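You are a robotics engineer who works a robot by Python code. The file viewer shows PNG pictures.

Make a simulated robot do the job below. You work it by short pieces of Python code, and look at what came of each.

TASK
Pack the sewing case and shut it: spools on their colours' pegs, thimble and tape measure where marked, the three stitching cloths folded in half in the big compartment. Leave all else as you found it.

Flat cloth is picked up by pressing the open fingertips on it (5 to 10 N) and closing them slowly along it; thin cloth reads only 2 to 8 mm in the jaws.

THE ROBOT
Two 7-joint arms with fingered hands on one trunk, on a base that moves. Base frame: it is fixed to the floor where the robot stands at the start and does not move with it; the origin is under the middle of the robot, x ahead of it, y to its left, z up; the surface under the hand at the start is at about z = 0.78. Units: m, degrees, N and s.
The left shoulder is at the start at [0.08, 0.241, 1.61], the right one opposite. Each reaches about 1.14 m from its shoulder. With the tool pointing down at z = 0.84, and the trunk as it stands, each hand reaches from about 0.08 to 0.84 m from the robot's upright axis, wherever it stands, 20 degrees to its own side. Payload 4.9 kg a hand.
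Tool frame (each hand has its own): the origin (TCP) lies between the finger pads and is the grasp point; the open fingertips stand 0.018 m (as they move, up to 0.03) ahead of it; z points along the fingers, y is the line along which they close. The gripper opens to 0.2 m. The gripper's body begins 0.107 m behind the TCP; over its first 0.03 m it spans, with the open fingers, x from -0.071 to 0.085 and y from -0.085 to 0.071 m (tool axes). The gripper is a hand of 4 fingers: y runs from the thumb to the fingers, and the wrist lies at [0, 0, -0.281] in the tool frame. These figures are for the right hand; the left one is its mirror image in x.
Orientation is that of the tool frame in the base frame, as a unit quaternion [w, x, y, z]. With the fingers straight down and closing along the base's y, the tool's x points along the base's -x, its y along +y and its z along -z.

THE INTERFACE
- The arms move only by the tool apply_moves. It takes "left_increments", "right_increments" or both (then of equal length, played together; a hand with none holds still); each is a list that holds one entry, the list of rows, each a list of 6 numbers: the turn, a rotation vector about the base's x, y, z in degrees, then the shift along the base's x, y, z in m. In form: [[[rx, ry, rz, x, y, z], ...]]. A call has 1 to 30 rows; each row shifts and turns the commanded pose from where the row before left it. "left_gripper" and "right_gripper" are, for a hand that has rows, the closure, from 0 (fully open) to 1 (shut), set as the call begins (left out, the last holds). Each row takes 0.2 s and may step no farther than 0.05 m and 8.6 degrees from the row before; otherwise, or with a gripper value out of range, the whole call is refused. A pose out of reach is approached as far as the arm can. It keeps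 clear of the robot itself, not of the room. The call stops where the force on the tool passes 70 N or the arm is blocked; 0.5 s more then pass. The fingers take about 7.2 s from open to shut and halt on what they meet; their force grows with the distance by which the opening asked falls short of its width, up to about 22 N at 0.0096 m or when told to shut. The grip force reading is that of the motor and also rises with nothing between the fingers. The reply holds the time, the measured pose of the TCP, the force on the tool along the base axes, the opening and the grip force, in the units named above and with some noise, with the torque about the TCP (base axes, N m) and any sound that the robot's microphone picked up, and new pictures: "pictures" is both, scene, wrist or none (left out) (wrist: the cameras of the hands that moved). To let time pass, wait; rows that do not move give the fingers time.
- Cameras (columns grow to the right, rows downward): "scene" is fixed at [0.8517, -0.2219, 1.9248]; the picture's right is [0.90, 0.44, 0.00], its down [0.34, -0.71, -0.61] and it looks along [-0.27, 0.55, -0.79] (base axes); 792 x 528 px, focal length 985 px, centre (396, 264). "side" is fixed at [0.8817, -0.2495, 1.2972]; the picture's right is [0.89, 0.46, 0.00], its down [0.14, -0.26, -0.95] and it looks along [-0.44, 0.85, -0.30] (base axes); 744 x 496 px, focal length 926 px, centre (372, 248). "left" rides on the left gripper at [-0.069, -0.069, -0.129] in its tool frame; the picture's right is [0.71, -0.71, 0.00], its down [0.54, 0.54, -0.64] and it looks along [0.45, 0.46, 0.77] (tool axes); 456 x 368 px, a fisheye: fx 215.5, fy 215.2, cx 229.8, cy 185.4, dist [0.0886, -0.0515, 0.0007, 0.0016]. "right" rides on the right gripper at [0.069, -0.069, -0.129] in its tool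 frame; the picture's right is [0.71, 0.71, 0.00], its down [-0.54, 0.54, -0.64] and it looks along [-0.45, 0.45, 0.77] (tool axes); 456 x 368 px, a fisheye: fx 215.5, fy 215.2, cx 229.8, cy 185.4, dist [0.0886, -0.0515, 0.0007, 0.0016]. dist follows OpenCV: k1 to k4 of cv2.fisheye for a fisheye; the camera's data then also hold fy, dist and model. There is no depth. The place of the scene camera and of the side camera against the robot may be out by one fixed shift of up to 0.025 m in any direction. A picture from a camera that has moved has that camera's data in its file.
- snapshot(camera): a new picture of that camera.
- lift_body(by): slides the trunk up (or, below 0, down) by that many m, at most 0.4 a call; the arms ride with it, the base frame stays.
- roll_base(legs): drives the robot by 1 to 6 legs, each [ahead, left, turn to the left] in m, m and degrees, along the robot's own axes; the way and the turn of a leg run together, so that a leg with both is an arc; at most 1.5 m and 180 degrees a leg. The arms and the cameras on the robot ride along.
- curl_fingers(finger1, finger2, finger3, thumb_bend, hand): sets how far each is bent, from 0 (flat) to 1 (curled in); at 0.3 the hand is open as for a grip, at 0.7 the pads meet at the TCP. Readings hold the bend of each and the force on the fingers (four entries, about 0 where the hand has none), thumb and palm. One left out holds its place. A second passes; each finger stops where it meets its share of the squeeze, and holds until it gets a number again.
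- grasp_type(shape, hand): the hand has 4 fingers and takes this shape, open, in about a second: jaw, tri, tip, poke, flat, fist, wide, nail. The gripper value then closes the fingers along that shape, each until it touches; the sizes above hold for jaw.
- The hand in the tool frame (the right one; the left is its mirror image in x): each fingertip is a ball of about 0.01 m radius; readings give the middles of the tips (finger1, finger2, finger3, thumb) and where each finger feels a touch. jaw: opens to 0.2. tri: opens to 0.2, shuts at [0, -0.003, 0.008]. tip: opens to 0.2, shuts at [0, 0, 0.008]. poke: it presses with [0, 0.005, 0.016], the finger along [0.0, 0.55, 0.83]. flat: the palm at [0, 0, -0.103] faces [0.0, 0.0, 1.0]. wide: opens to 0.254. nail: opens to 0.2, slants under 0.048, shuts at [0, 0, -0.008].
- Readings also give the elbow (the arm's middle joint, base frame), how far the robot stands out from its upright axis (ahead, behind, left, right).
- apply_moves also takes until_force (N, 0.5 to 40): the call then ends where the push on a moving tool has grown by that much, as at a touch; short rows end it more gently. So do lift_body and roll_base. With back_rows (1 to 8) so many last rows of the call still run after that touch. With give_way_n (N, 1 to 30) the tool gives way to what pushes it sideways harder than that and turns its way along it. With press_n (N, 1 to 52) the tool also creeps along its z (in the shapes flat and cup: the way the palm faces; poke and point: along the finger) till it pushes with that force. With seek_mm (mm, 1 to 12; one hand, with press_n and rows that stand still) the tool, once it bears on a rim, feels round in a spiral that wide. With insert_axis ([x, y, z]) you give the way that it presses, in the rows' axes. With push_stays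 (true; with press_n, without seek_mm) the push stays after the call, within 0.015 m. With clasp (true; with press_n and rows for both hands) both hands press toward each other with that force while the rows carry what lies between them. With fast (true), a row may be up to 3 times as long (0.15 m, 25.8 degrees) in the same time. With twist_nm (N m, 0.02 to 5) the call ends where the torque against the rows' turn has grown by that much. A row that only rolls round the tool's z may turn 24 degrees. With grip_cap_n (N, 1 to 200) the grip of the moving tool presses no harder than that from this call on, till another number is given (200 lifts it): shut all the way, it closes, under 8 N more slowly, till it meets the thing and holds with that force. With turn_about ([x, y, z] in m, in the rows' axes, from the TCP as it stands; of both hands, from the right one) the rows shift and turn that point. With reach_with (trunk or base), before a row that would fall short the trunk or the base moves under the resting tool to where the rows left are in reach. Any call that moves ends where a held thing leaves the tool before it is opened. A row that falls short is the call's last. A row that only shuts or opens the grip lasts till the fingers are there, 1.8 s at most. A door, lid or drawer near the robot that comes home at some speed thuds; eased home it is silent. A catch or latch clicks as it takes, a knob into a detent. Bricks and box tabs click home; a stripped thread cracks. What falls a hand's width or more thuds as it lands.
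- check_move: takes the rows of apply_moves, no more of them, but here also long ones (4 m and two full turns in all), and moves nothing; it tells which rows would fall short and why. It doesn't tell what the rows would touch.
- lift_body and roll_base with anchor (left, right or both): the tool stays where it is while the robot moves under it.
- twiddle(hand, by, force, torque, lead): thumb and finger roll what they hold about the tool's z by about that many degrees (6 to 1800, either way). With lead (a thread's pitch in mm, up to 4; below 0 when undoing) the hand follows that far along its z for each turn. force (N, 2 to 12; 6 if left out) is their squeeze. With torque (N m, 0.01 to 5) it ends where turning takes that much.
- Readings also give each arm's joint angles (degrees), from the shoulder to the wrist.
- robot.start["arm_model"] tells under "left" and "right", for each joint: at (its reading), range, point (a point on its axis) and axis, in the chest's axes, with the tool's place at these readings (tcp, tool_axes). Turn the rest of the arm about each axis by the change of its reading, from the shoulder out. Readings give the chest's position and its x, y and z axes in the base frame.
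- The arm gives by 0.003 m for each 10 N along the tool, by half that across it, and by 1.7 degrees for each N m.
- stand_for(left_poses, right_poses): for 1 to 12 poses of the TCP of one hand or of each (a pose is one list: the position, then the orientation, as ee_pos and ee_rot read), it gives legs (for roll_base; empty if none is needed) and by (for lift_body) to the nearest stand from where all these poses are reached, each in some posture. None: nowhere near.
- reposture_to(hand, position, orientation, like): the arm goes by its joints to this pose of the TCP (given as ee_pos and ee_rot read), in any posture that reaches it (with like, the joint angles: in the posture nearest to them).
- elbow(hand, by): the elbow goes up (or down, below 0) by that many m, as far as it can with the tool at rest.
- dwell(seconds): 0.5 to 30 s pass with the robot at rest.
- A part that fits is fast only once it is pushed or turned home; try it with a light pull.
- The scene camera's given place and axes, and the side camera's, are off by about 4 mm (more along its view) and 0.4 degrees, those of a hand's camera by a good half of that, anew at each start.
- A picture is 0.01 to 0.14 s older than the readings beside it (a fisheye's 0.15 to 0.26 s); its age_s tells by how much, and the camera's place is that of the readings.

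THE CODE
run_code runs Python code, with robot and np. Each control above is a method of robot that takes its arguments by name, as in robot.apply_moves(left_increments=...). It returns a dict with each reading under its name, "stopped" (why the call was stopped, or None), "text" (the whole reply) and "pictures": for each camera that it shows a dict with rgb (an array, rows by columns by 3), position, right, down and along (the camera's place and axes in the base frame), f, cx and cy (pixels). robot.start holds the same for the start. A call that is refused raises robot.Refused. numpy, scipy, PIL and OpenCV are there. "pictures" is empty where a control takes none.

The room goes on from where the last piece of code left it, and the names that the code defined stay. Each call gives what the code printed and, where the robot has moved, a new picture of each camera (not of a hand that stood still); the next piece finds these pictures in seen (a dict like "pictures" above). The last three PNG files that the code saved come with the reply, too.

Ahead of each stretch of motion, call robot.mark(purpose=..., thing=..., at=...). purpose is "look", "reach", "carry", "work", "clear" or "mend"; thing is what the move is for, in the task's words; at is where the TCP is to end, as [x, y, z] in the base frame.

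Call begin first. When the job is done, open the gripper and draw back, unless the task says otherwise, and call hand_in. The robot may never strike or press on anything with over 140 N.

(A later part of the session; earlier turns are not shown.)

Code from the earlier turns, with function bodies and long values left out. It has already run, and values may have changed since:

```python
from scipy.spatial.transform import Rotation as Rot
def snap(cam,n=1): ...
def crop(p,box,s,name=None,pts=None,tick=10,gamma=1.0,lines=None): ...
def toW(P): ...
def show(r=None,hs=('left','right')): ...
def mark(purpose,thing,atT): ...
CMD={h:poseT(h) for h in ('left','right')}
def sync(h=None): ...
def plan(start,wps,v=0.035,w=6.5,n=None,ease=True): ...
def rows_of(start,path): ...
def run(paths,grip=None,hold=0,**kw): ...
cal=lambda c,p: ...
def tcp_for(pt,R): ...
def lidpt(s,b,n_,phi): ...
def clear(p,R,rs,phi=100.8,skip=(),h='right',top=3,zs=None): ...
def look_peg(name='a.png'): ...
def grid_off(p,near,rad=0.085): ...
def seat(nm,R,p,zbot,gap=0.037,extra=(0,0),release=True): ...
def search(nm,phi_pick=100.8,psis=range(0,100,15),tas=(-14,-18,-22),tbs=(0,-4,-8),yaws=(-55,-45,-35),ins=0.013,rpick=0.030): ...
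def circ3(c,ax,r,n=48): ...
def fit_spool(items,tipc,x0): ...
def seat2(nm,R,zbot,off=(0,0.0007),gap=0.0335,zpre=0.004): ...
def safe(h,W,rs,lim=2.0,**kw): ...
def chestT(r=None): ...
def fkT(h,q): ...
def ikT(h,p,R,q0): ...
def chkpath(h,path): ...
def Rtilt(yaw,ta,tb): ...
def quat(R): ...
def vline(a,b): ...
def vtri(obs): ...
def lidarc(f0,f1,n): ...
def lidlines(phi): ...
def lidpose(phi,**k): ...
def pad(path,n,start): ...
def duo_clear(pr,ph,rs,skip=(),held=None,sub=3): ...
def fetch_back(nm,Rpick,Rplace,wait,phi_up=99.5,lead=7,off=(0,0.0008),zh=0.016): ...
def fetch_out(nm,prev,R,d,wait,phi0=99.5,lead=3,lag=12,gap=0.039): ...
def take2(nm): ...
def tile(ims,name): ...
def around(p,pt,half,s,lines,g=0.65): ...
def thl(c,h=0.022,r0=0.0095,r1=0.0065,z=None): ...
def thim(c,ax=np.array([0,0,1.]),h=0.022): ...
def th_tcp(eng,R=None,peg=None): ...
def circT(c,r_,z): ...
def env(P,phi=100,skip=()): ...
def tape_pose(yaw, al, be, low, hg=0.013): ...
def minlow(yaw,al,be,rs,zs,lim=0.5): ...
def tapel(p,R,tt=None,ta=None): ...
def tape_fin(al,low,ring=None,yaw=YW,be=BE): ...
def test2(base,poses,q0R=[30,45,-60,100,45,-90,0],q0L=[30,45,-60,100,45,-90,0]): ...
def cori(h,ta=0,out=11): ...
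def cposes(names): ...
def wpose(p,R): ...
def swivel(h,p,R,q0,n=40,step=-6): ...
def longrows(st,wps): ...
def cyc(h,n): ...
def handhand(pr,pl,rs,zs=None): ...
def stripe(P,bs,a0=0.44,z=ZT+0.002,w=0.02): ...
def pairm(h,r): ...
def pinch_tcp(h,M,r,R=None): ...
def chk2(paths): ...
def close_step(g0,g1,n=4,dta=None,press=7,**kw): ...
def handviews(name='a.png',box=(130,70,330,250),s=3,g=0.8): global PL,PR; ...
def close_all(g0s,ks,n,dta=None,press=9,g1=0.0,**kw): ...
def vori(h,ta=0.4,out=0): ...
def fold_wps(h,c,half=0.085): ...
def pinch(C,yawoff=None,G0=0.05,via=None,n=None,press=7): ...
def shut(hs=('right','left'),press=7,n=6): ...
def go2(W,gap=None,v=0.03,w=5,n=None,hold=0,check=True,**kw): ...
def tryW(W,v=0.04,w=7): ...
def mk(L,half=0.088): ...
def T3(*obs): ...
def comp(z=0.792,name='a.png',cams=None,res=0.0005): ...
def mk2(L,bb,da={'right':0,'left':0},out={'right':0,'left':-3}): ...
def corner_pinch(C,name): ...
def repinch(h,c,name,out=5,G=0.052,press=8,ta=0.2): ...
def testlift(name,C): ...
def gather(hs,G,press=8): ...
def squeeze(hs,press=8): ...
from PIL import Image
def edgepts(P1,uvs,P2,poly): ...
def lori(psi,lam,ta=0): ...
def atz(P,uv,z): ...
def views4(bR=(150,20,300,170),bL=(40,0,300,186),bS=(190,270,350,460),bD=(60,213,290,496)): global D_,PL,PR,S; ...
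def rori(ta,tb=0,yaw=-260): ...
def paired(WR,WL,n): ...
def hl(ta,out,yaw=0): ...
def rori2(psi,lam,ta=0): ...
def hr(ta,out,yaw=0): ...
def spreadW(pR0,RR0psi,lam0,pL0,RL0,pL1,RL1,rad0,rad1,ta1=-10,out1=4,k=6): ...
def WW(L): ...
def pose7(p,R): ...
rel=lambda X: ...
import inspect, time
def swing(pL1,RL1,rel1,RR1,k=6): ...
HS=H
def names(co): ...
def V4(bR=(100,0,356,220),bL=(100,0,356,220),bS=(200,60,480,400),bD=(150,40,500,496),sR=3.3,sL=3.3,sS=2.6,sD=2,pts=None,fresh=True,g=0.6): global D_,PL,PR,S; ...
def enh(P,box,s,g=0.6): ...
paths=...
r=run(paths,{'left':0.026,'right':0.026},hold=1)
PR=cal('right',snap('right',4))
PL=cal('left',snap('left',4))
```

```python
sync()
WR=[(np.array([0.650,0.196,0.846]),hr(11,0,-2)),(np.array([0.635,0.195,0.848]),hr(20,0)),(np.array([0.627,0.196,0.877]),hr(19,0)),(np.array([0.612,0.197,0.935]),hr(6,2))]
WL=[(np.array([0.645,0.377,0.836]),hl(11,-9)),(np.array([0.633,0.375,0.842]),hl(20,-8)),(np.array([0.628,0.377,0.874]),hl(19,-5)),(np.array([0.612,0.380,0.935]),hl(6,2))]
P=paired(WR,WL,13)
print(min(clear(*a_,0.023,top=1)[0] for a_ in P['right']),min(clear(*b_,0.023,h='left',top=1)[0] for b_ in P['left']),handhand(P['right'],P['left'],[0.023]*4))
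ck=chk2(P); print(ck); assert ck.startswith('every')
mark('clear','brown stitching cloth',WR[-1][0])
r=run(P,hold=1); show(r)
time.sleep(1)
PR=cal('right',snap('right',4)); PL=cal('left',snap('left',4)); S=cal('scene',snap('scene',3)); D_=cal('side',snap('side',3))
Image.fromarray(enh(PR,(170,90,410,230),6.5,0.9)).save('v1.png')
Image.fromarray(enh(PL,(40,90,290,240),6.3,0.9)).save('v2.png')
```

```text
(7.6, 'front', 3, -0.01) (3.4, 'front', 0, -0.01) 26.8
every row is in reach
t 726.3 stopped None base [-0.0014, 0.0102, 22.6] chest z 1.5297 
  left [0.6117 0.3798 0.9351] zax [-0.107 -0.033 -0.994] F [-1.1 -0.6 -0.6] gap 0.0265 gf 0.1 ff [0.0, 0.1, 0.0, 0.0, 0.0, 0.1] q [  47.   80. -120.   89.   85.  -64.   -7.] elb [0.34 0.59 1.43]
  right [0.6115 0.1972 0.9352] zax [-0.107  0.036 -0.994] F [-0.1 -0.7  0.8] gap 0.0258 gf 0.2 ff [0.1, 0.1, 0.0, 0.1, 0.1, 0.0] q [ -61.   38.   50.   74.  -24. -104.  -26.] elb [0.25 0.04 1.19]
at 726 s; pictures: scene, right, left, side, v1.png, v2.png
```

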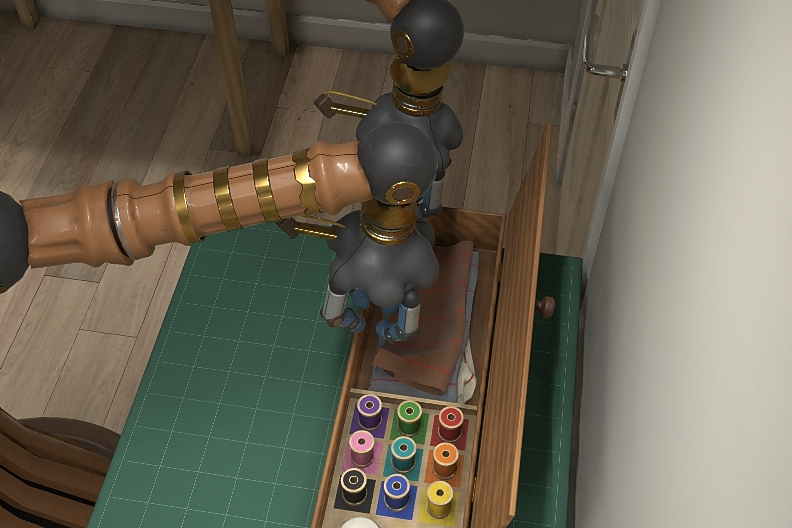

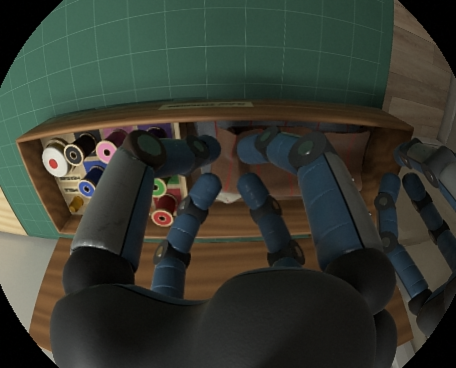

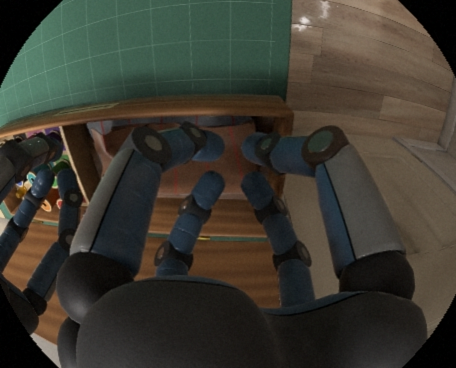

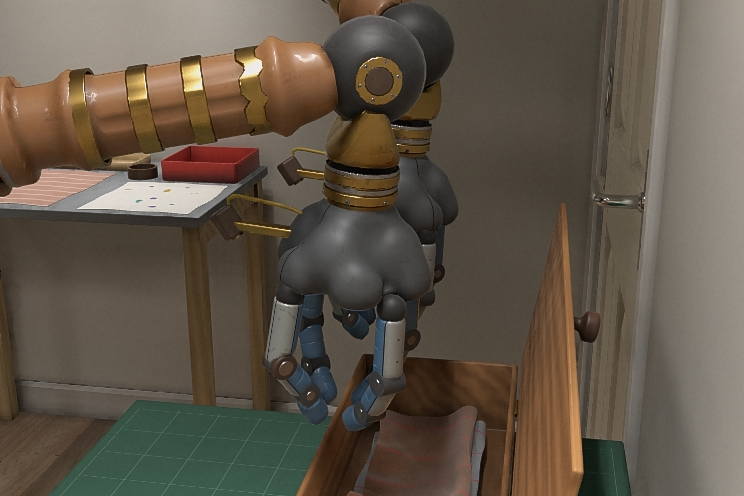

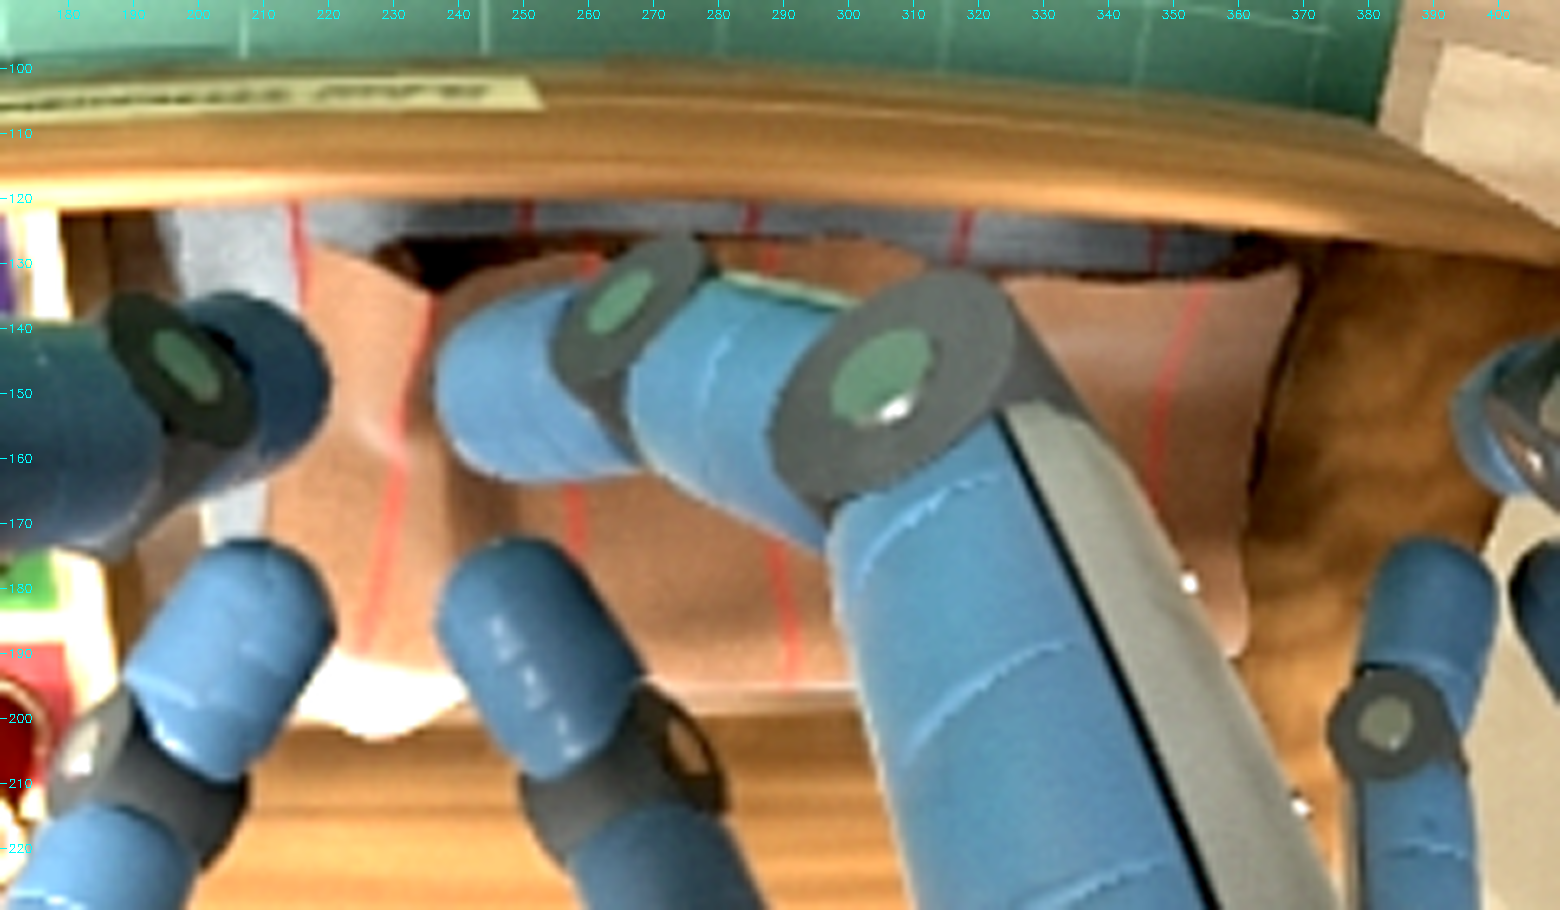

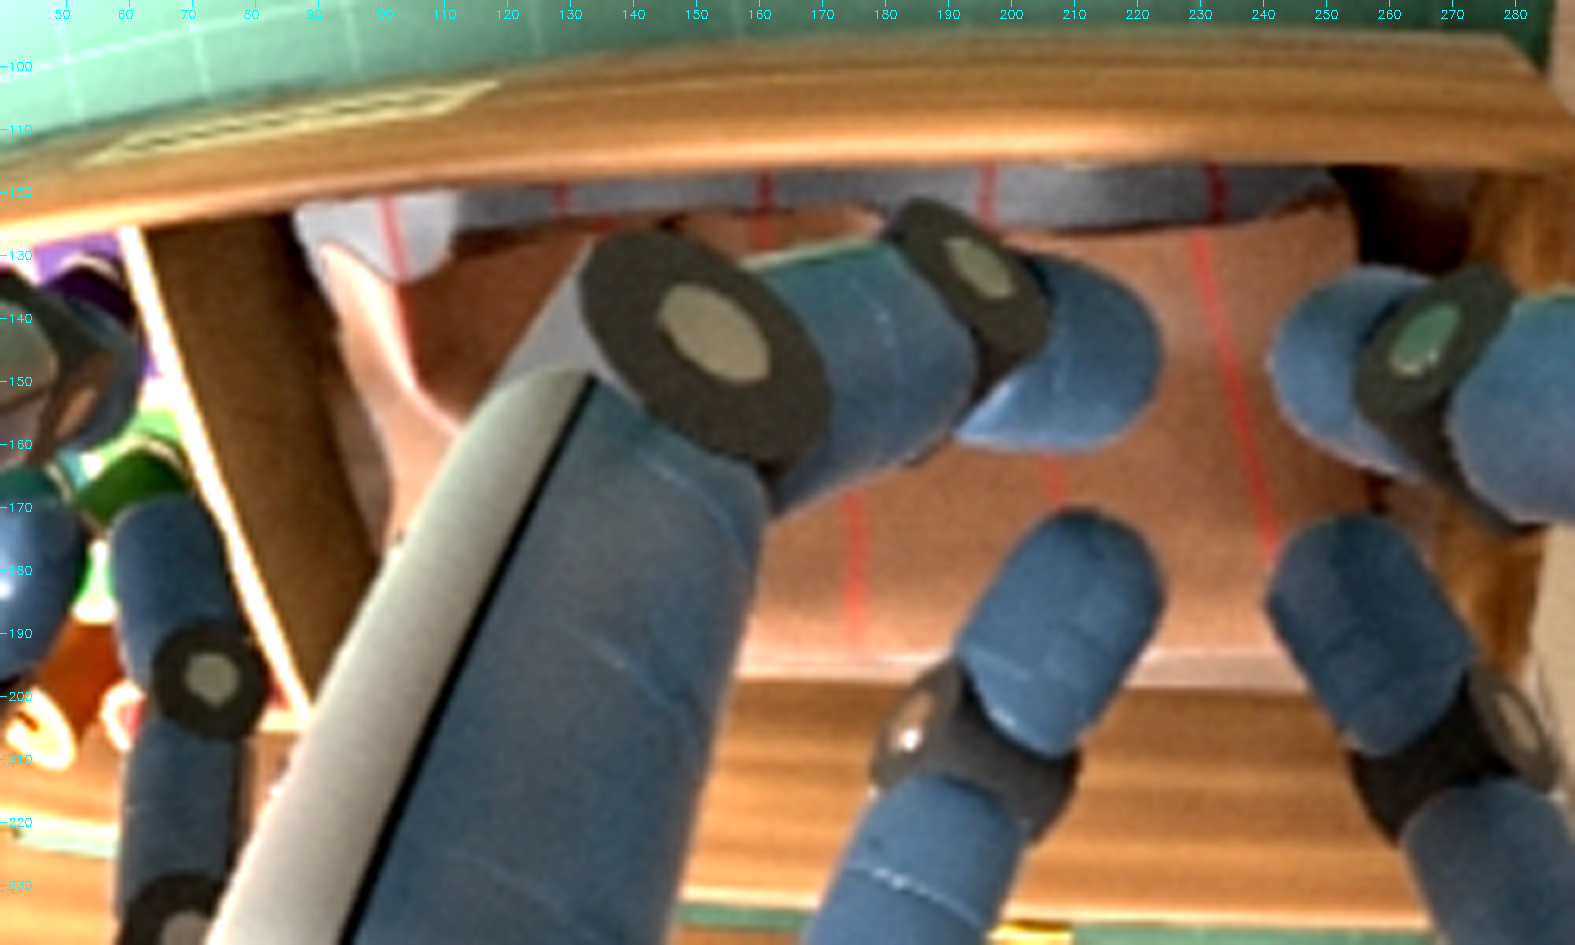

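```python
print('top right corner'); T3((PR,(217,126.5)),(PL,(90.5,128.3)))
print('top left corner'); T3((PR,(369,130.5)),(PL,(253,121.5)))
print('stripe1 end'); T3((PR,(236,135)),(PL,(101.5,134.5)))
print('crest'); T3((PR,(231,160)),(PL,(105,151)))
Image.fromarray(HS([crop(S,(355,225,500,420),4.8,gamma=0.6),crop(D_,(335,385,510,496),5,gamma=0.6)])).save('v1.png')
GF=0.038; RF=GF/2+0.01; HF=RF/np.sqrt(2)
def fork(phi,b=0.36,out=0,s=None,yaw=0):
    psi=np.interp(phi,[0,15,100],[36,38,82]); R=Rot.from_rotvec([0,np.radians(psi-90),0])*hl(0,out,yaw)
    m=np.radians(psi-phi)
    # place the near (lower) tips: s along the lid, n just under its inner face
    sn=np.interp(phi,[0,5,12,30,100],[0.189,0.187,0.175,0.170,0.160]) if s is None else s
    nn=-0.0015-0.0100-np.interp(phi,[0,75,100],[0,0,0.005])
    low=lidpt(sn,b,nn,phi); up=np.array([np.sin(np.radians(psi)),0,np.cos(np.radians(psi))])
    return tcp_for(low+HF*up,R),R
for phi in (100,90,75,55,35,20,12,8,5,2,0):
    p,R=fork(phi); print(phi,np.round(p,4),clear(p,R,RF,phi=phi,h='left',top=3))
```

```text
top right corner
[0.6081 0.1862 0.8288] [[-0.  -0.9]
 [ 0.   0.8]]
top left corner
[0.6099 0.402  0.8173] [[ 0.1 -1.2]
 [-0.1  1.5]]
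stripe1 end
[0.6156 0.2085 0.8376] [[ 0.  -1.3]
 [ 0.   1.2]]
crest
[0.6453 0.203  0.8348] [[ 0.2 -4.6]
 [-0.2  4.2]]
100 [0.7917 0.36   1.0417] [(4.5, 'lid', 0, 0.008), (47.5, 'wall', 1, -0.047), (121.5, 'knob', 1, -0.047)]
90 [0.7646 0.36   1.0444] [(2.5, 'lid', 0, 0.008), (79.5, 'wall', 1, -0.047), (120.4, 'knob', 1, -0.047)]
75 [0.7238 0.36   1.0403] [(-0.5, 'lid', 0, 0.008), (119.4, 'knob', 1, -0.047), (128.3, 'wall', 1, -0.047)]
55 [0.6695 0.36   1.0177] [(-0.5, 'lid', 0, 0.008), (118.2, 'knob', 1, -0.047), (130.7, 'lwall', 3, 0.008)]
35 [0.6257 0.36   0.9778] [(-0.5, 'lid', 0, 0.008), (83.4, 'front', 0, 0.008), (90.3, 'lwall', 3, -0.011)]
20 [0.602  0.36   0.9396] [(-0.5, 'lid', 0, 0.008), (40.8, 'front', 0, 0.008), (53.6, 'lwall', 3, -0.011)]
12 [0.5936 0.36   0.9168] [(-0.5, 'lid', 0, 0.008), (17.5, 'front', 3, 0.008), (38.3, 'lwall', 3, -0.011)]
8 [0.5853 0.36   0.9056] [(-0.5, 'lid', 0, 0.008), (7.3, 'front', 0, 0.008), (36.8, 'lwall', 3, -0.011)]
5 [0.5795 0.36   0.8966] [(-0.4, 'lid', 0, 0.008), (3.2, 'front', 0, 0.008), (37.9, 'lwall', 3, -0.011)]
2 [0.5782 0.36   0.8868] [(-0.1, 'lid', 0, 0.008), (2.0, 'front', 0, 0.008), (37.8, 'lwall', 3, -0.001)]
0 [0.5776 0.36   0.8803] [(0.1, 'lid', 0, 0.008), (2.5, 'front', 0, 0.008), (38.1, 'lwall', 3, -0.001)]
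at 726 s; pictures: v1.png
```

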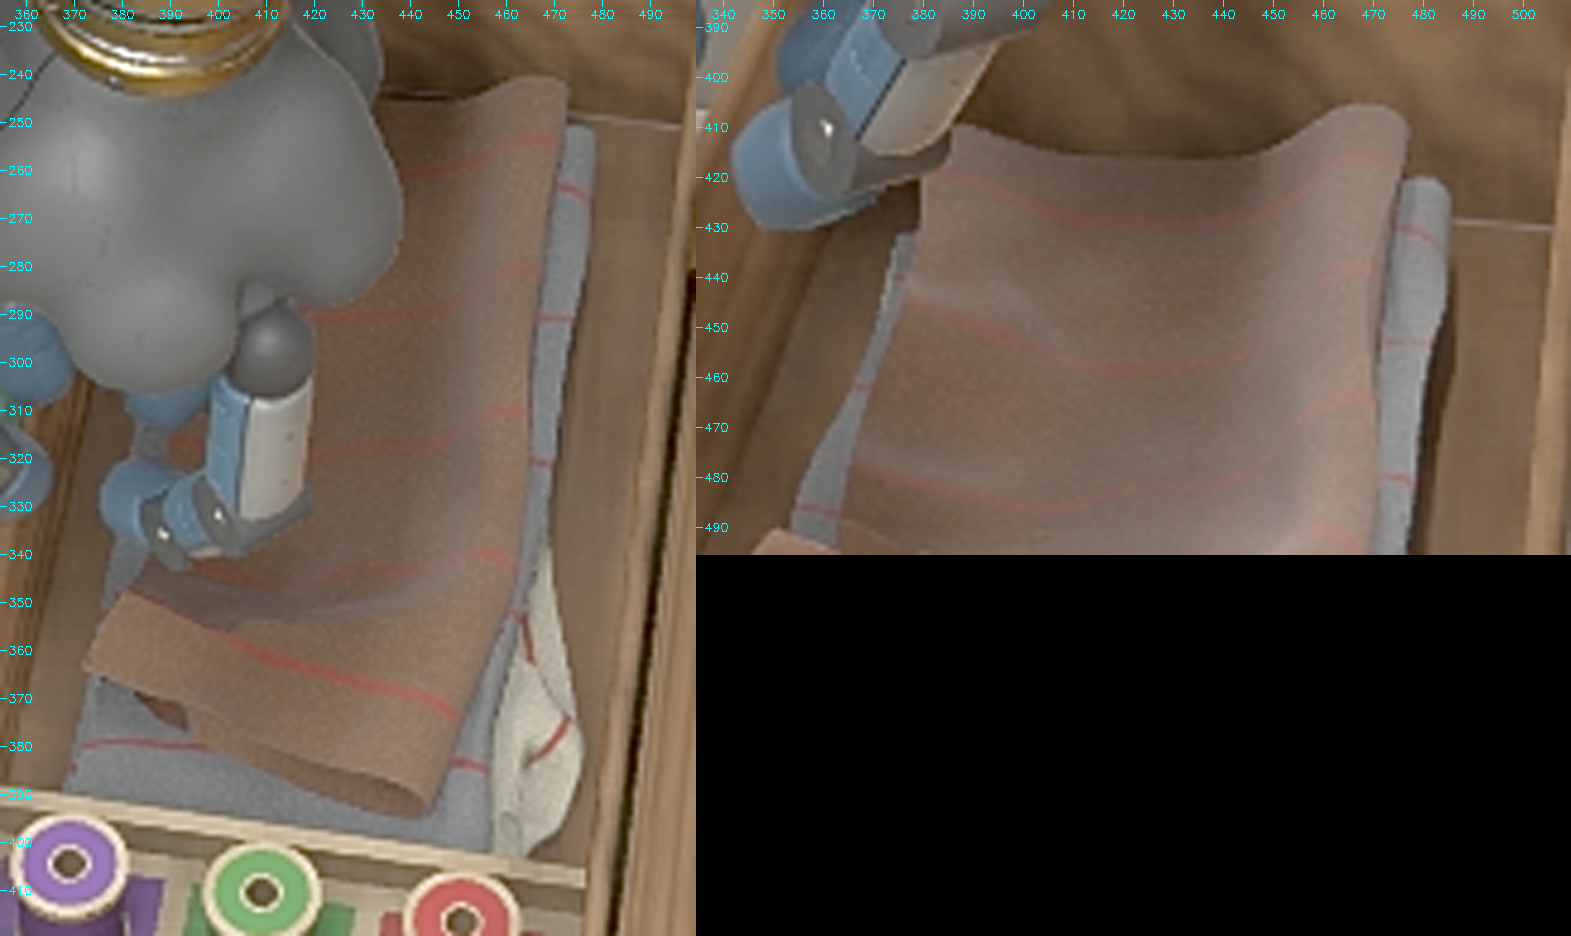

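```python
sync()
WS=[(np.array([0.634,0.212,0.885]),hr(10,0)),(np.array([0.645,0.216,0.848]),hr(10,0)),(np.array([0.650,0.215,0.840]),hr(9,0)),(np.array([0.671,0.208,0.840]),hr(6,0)),(np.array([0.673,0.204,0.858]),hr(4,1)),(np.array([0.660,0.185,0.93]),hr(-2,6))]
sv=plan(CMD['right'],WS,0.012,6)
print(len(sv),min(clear(*a_,0.023,top=1)[0] for a_ in sv),handhand(sv,[CMD['left']]*len(sv),[0.023]*4))
print(chk2({'right':sv[:30]}))
for p_,R_ in sv: print(np.round(p_,3),end=' ')
```

```text
21 (12.2, 'front', 0, -0.01) 39.2
every row is in reach
[0.614 0.199 0.93 ] [0.618 0.202 0.922] [0.623 0.206 0.912] [0.627 0.208 0.902] [0.631 0.211 0.892] [0.635 0.213 0.881] [0.638 0.214 0.87 ] [0.641 0.215 0.859] [0.645 0.216 0.848] [0.651 0.215 0.84 ] [0.662 0.212 0.84 ] [0.672 0.207 0.841] [0.673 0.205 0.852] [0.673 0.203 0.864] [0.672 0.2   0.875] [0.671 0.197 0.886] [0.67  0.194 0.897] [0.667 0.191 0.908] [0.664 0.188 0.918] [0.662 0.186 0.926] [0.66  0.185 0.93 ]
at 726 s; pictures: scene, side
```

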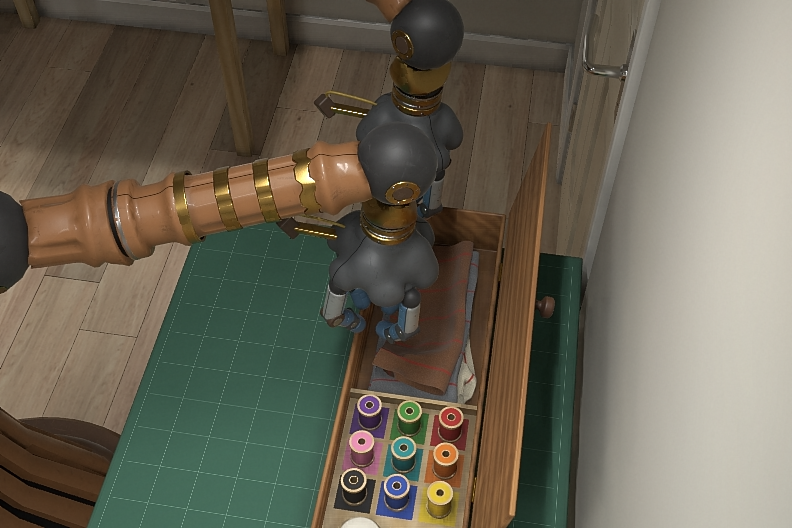

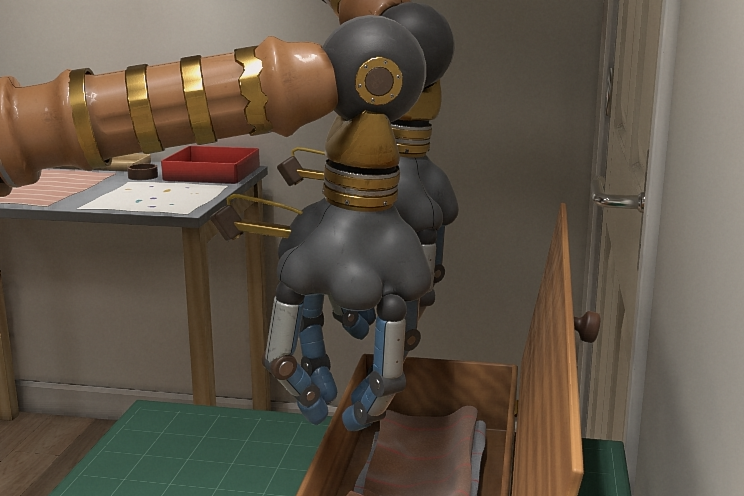

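```python
path=plan(CMD['right'],[(np.array([0.632,0.212,0.885]),hr(10,0)),(np.array([0.643,0.216,0.841]),hr(10,0))],n=7)
path+=plan(path[-1],[(np.array([0.666,0.209,0.840]),hr(7,0))],n=5)
print(min(clear(*a_,0.023,top=1)[0] for a_ in path))
mark('work','brown stitching cloth (smooth its raised corner flat)',path[-1][0])
r=run({'right':path},hold=1); show(r,('right',))
PR=cal('right',snap('right',4)); PL=cal('left',snap('left',4)); S=cal('scene',snap('scene',3))
Image.fromarray(HS([enh(PR,(160,70,330,220),6,0.9),enh(PL,(50,100,180,220),7,0.9)])).save('v1.png')
crop(S,(355,320,490,415),9,'v2.png',gamma=0.6)
```

```text
(10.7, 'front', 0, -0.01)
t 729.7 stopped None base [-0.0014, 0.0103, 22.6] chest z 1.5297 
  right [0.6664 0.2096 0.8402] zax [-0.126 -0.001 -0.992] F [-1.6 -1.3  1.6] gap 0.0258 gf 0.0 ff [0.0, 0.0, 0.0, 0.0, 0.0, 0.0] q [-45.  46.  45.  40. -29. -85. -22.] elb [0.34 0.03 1.24]
at 730 s; pictures: scene, right, side, v1.png, v2.png
```

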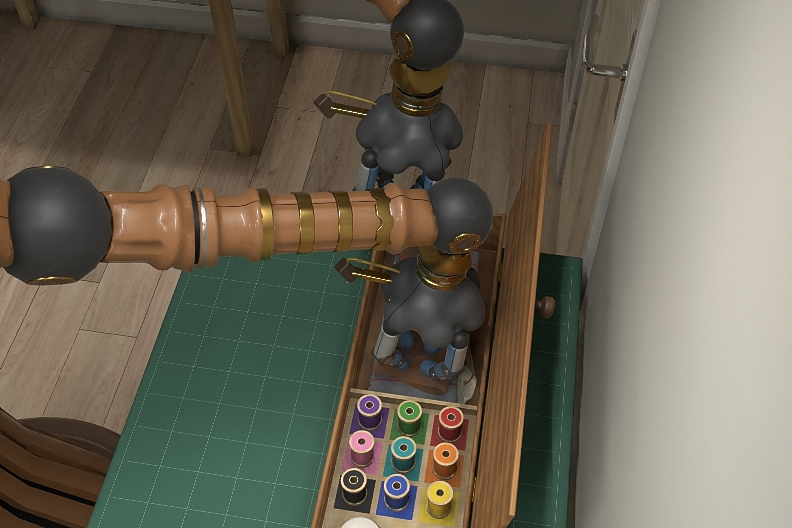

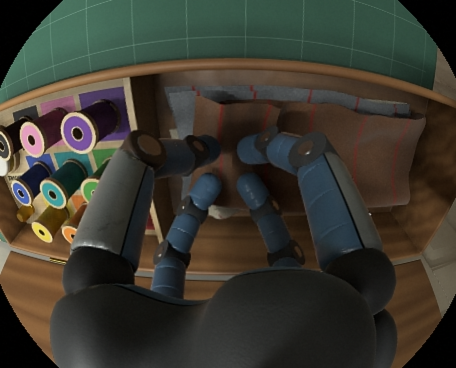

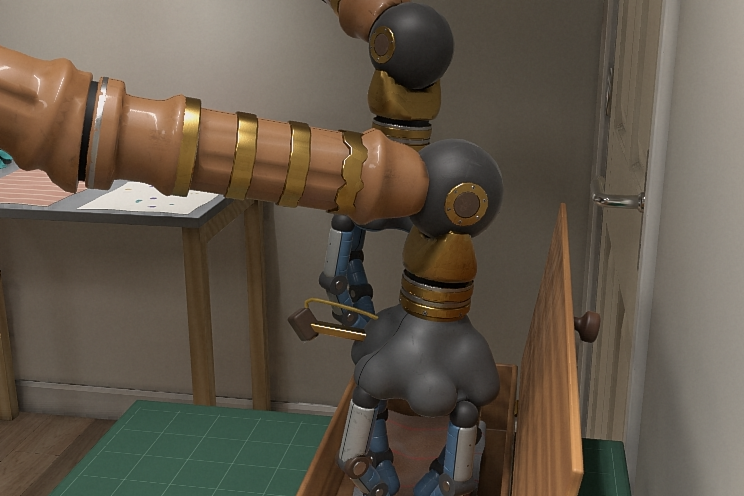

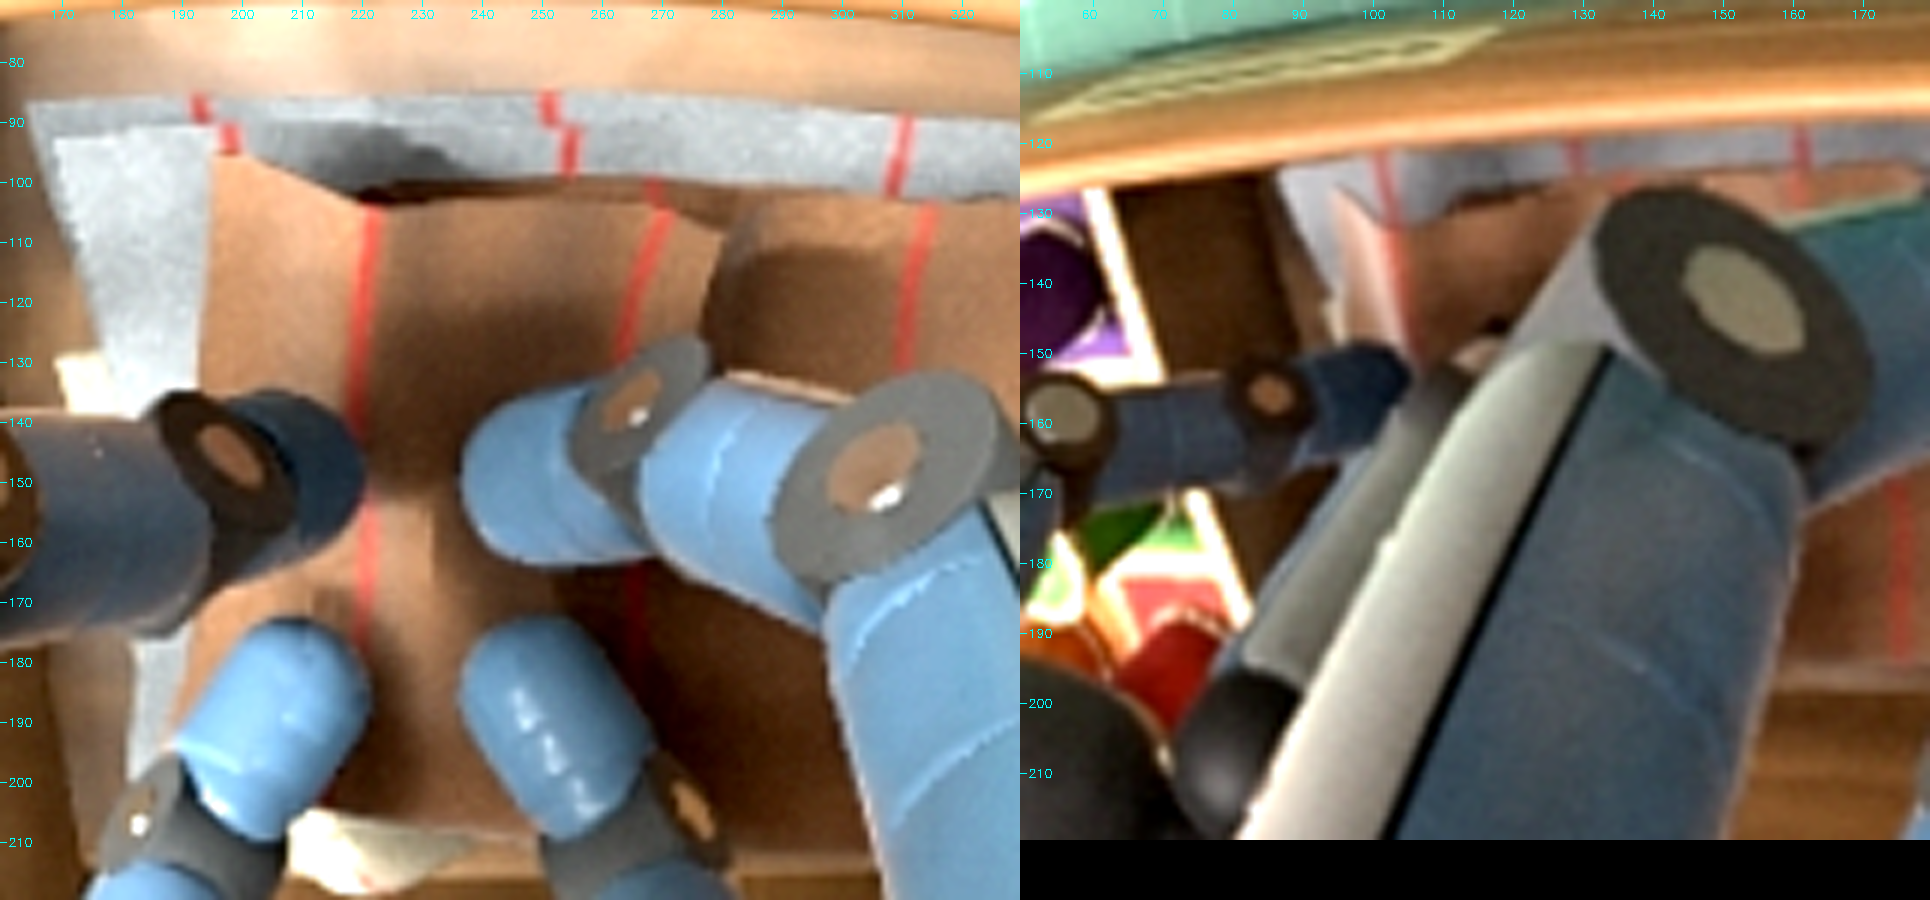

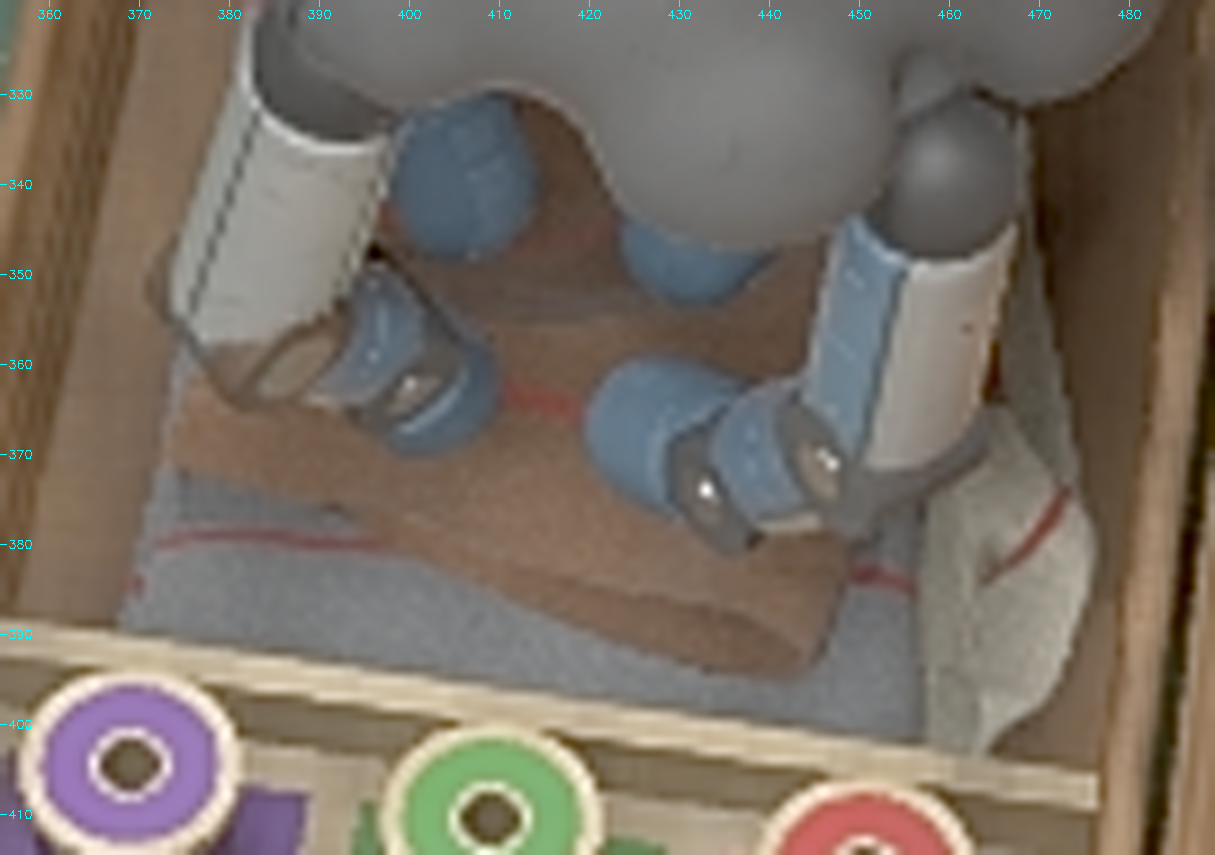

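```python
sync()
def chkW(h,W,extra=None):
    d={h+'_increments':[rows_of(CMD[h],W)]}
    if extra: d.update({k+'_increments':[rows_of(CMD[k],v)] for k,v in extra.items()})
    return robot.check_move(**d)['text'].split('\n')[0]
pRn=CMD['right'][0]
WRout=[(pRn+[0,0,0.03],hr(6,0)),(np.array([0.645,0.19,0.93]),hr(2,2)),(np.array([0.54,0.06,1.00]),hr(-10,8)),(np.array([0.44,-0.10,1.02]),hr(-18,8))]
def lidup(phi): return lidpt(1,0,0,phi)-lidpt(0,0,0,phi)
for b_,out_,yaw_ in [(0.36,0,0),(0.36,10,0),(0.33,8,0),(0.38,12,0)]:
    f100=fork(100,b_,out_,yaw=yaw_); preL=(f100[0]+0.045*lidup(100),f100[1])
    WL=[(np.array([0.655,0.378,1.04]),hl(-2,4)),(np.array([0.745,b_+0.005,1.105]),hl(-8,out_)),preL,f100]+[fork(x,b_,out_,yaw=yaw_) for x in (90,80,70,60,50,40,30,20,12,5,0)]
    WL.append((WL[-1][0]+[-0.05,0,0.01],WL[-1][1]))
    WRr=WRout+[WRout[-1]]*(len(WL)-len(WRout))
    print(b_,out_,yaw_,chkW('left',WL,{'right':WRr})[:400])
```

```text
0.36 0 0 every row is in reach
0.36 10 0 every row is in reach
0.33 8 0 every row is in reach
0.38 12 0 every row is in reach
at 730 s; pictures: scene, side
```

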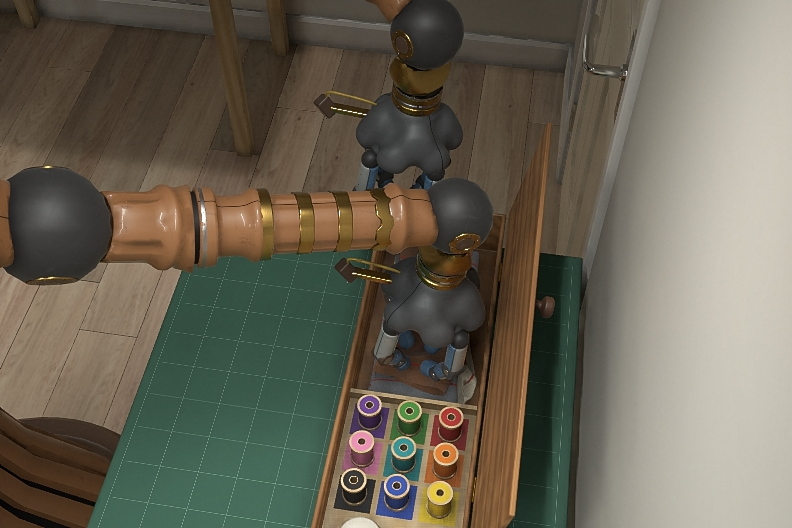

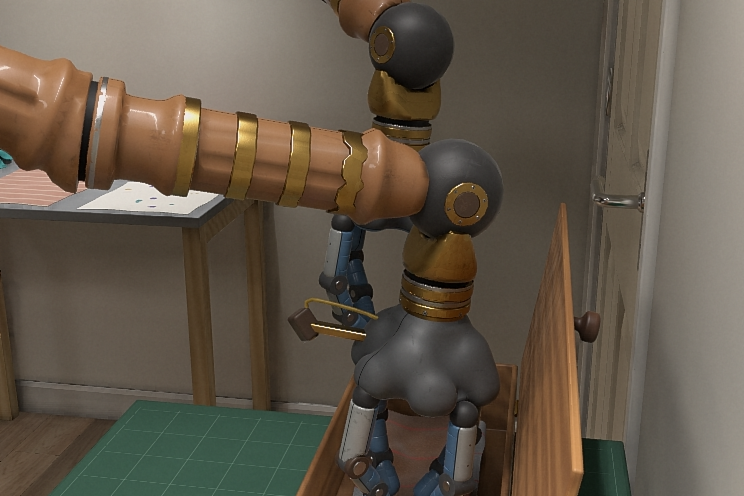

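```python
BF=0.36
f100=fork(100,BF); preL=(f100[0]+0.047*lidup(100),f100[1])
WL=[(np.array([0.650,0.380,1.03]),hl(-1,4)),(np.array([0.735,0.366,1.10]),hl(-7,1)),preL]
n=17
pr=plan(CMD['right'],WRout,n=n); pl=plan(CMD['left'],WL,n=n)
rr=[min(0.026+0.0056*(i+1),0.10)/2+0.01 for i in range(n)]
print(min(clear(*a_,r_,top=1)[0] for a_,r_ in zip(pr,rr)),min(clear(*b_,RF,h='left',top=1,phi=100)[0] for b_ in pl),min(handhand([a_],[b_],[r_]*4) for a_,b_,r_ in zip(pr,pl,rr)))
print([np.round(p_[0],3) for p_ in pr[:6]])
ck=chk2({'right':pr,'left':pl}); print(ck); assert ck.startswith('every')
ok=min(clear(*a_,r_,top=1)[0][0] for a_,r_ in zip(pr,rr))>4 and min(handhand([a_],[b_],[r_]*4) for a_,b_,r_ in zip(pr,pl,rr))>15 and min(clear(*b_,RF,h='left',top=1,phi=100)[0][0] for b_ in pl)>8
if ok:
    mark('reach','sewing case lid',f100[0])
    r=run({'right':pr,'left':pl},{'right':0.10,'left':GF}); show(r)
    S=cal('scene',snap('scene',4)); PL=cal('left',snap('left',4)); D_=cal('side',snap('side',3))
    crop(S,(300,190,560,528),3.6,'v1.png',gamma=0.7)
    LL=[toW(np.array([lidpt(s,b,n_,100) for s,b in [(0.1855,0.2),(0.1855,0.25),(0.1855,0.3),(0.1855,0.35),(0.1855,0.4),(0.1855,0.437),(0.1,0.437),(0,0.437)]])) for n_ in (-0.0015,0.007)]
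    Image.fromarray(HS([crop(PL,(130,60,340,230),4.5,gamma=0.8,lines=LL),crop(D_,(480,120,640,290),4.5,gamma=0.8,lines=LL)])).save('v2.png')
```

```text
(27.3, 'lid', 4, -0.123) (15.7, 'lid', 0, 0.008) 44.3
[array([0.666, 0.21 , 0.855]), array([0.665, 0.209, 0.881]), array([0.657, 0.201, 0.909]), array([0.643, 0.188, 0.933]), array([0.627, 0.17 , 0.951]), array([0.609, 0.15 , 0.965])]
every row is in reach
t 734.2 stopped None base [-0.0014, 0.0102, 22.6] chest z 1.5314 
  left [0.8003 0.3599 1.0871] zax [ 0.139  0.002 -0.99 ] F [ 0.2 -1.   0.6] gap 0.038 gf 0.1 ff [0.1, 0.1, 0.1, 0.0, 0.0, 0.0] q [  37.   87. -108.   76.   87.  -65.  -10.] elb [0.4  0.54 1.5 ]
  right [ 0.4395 -0.1006  1.0197] zax [ 0.307  0.136 -0.942] F [ 0.2  0.  -1.5] gap 0.0998 gf 0.0 ff [0.0, 0.1, 0.0, 0.0, 0.0, 0.0] q [-74. -32.  44. 142.  15. -99.   4.] elb [ 0.09 -0.43  1.14]
at 734 s; pictures: scene, right, left, side, v1.png, v2.png
```

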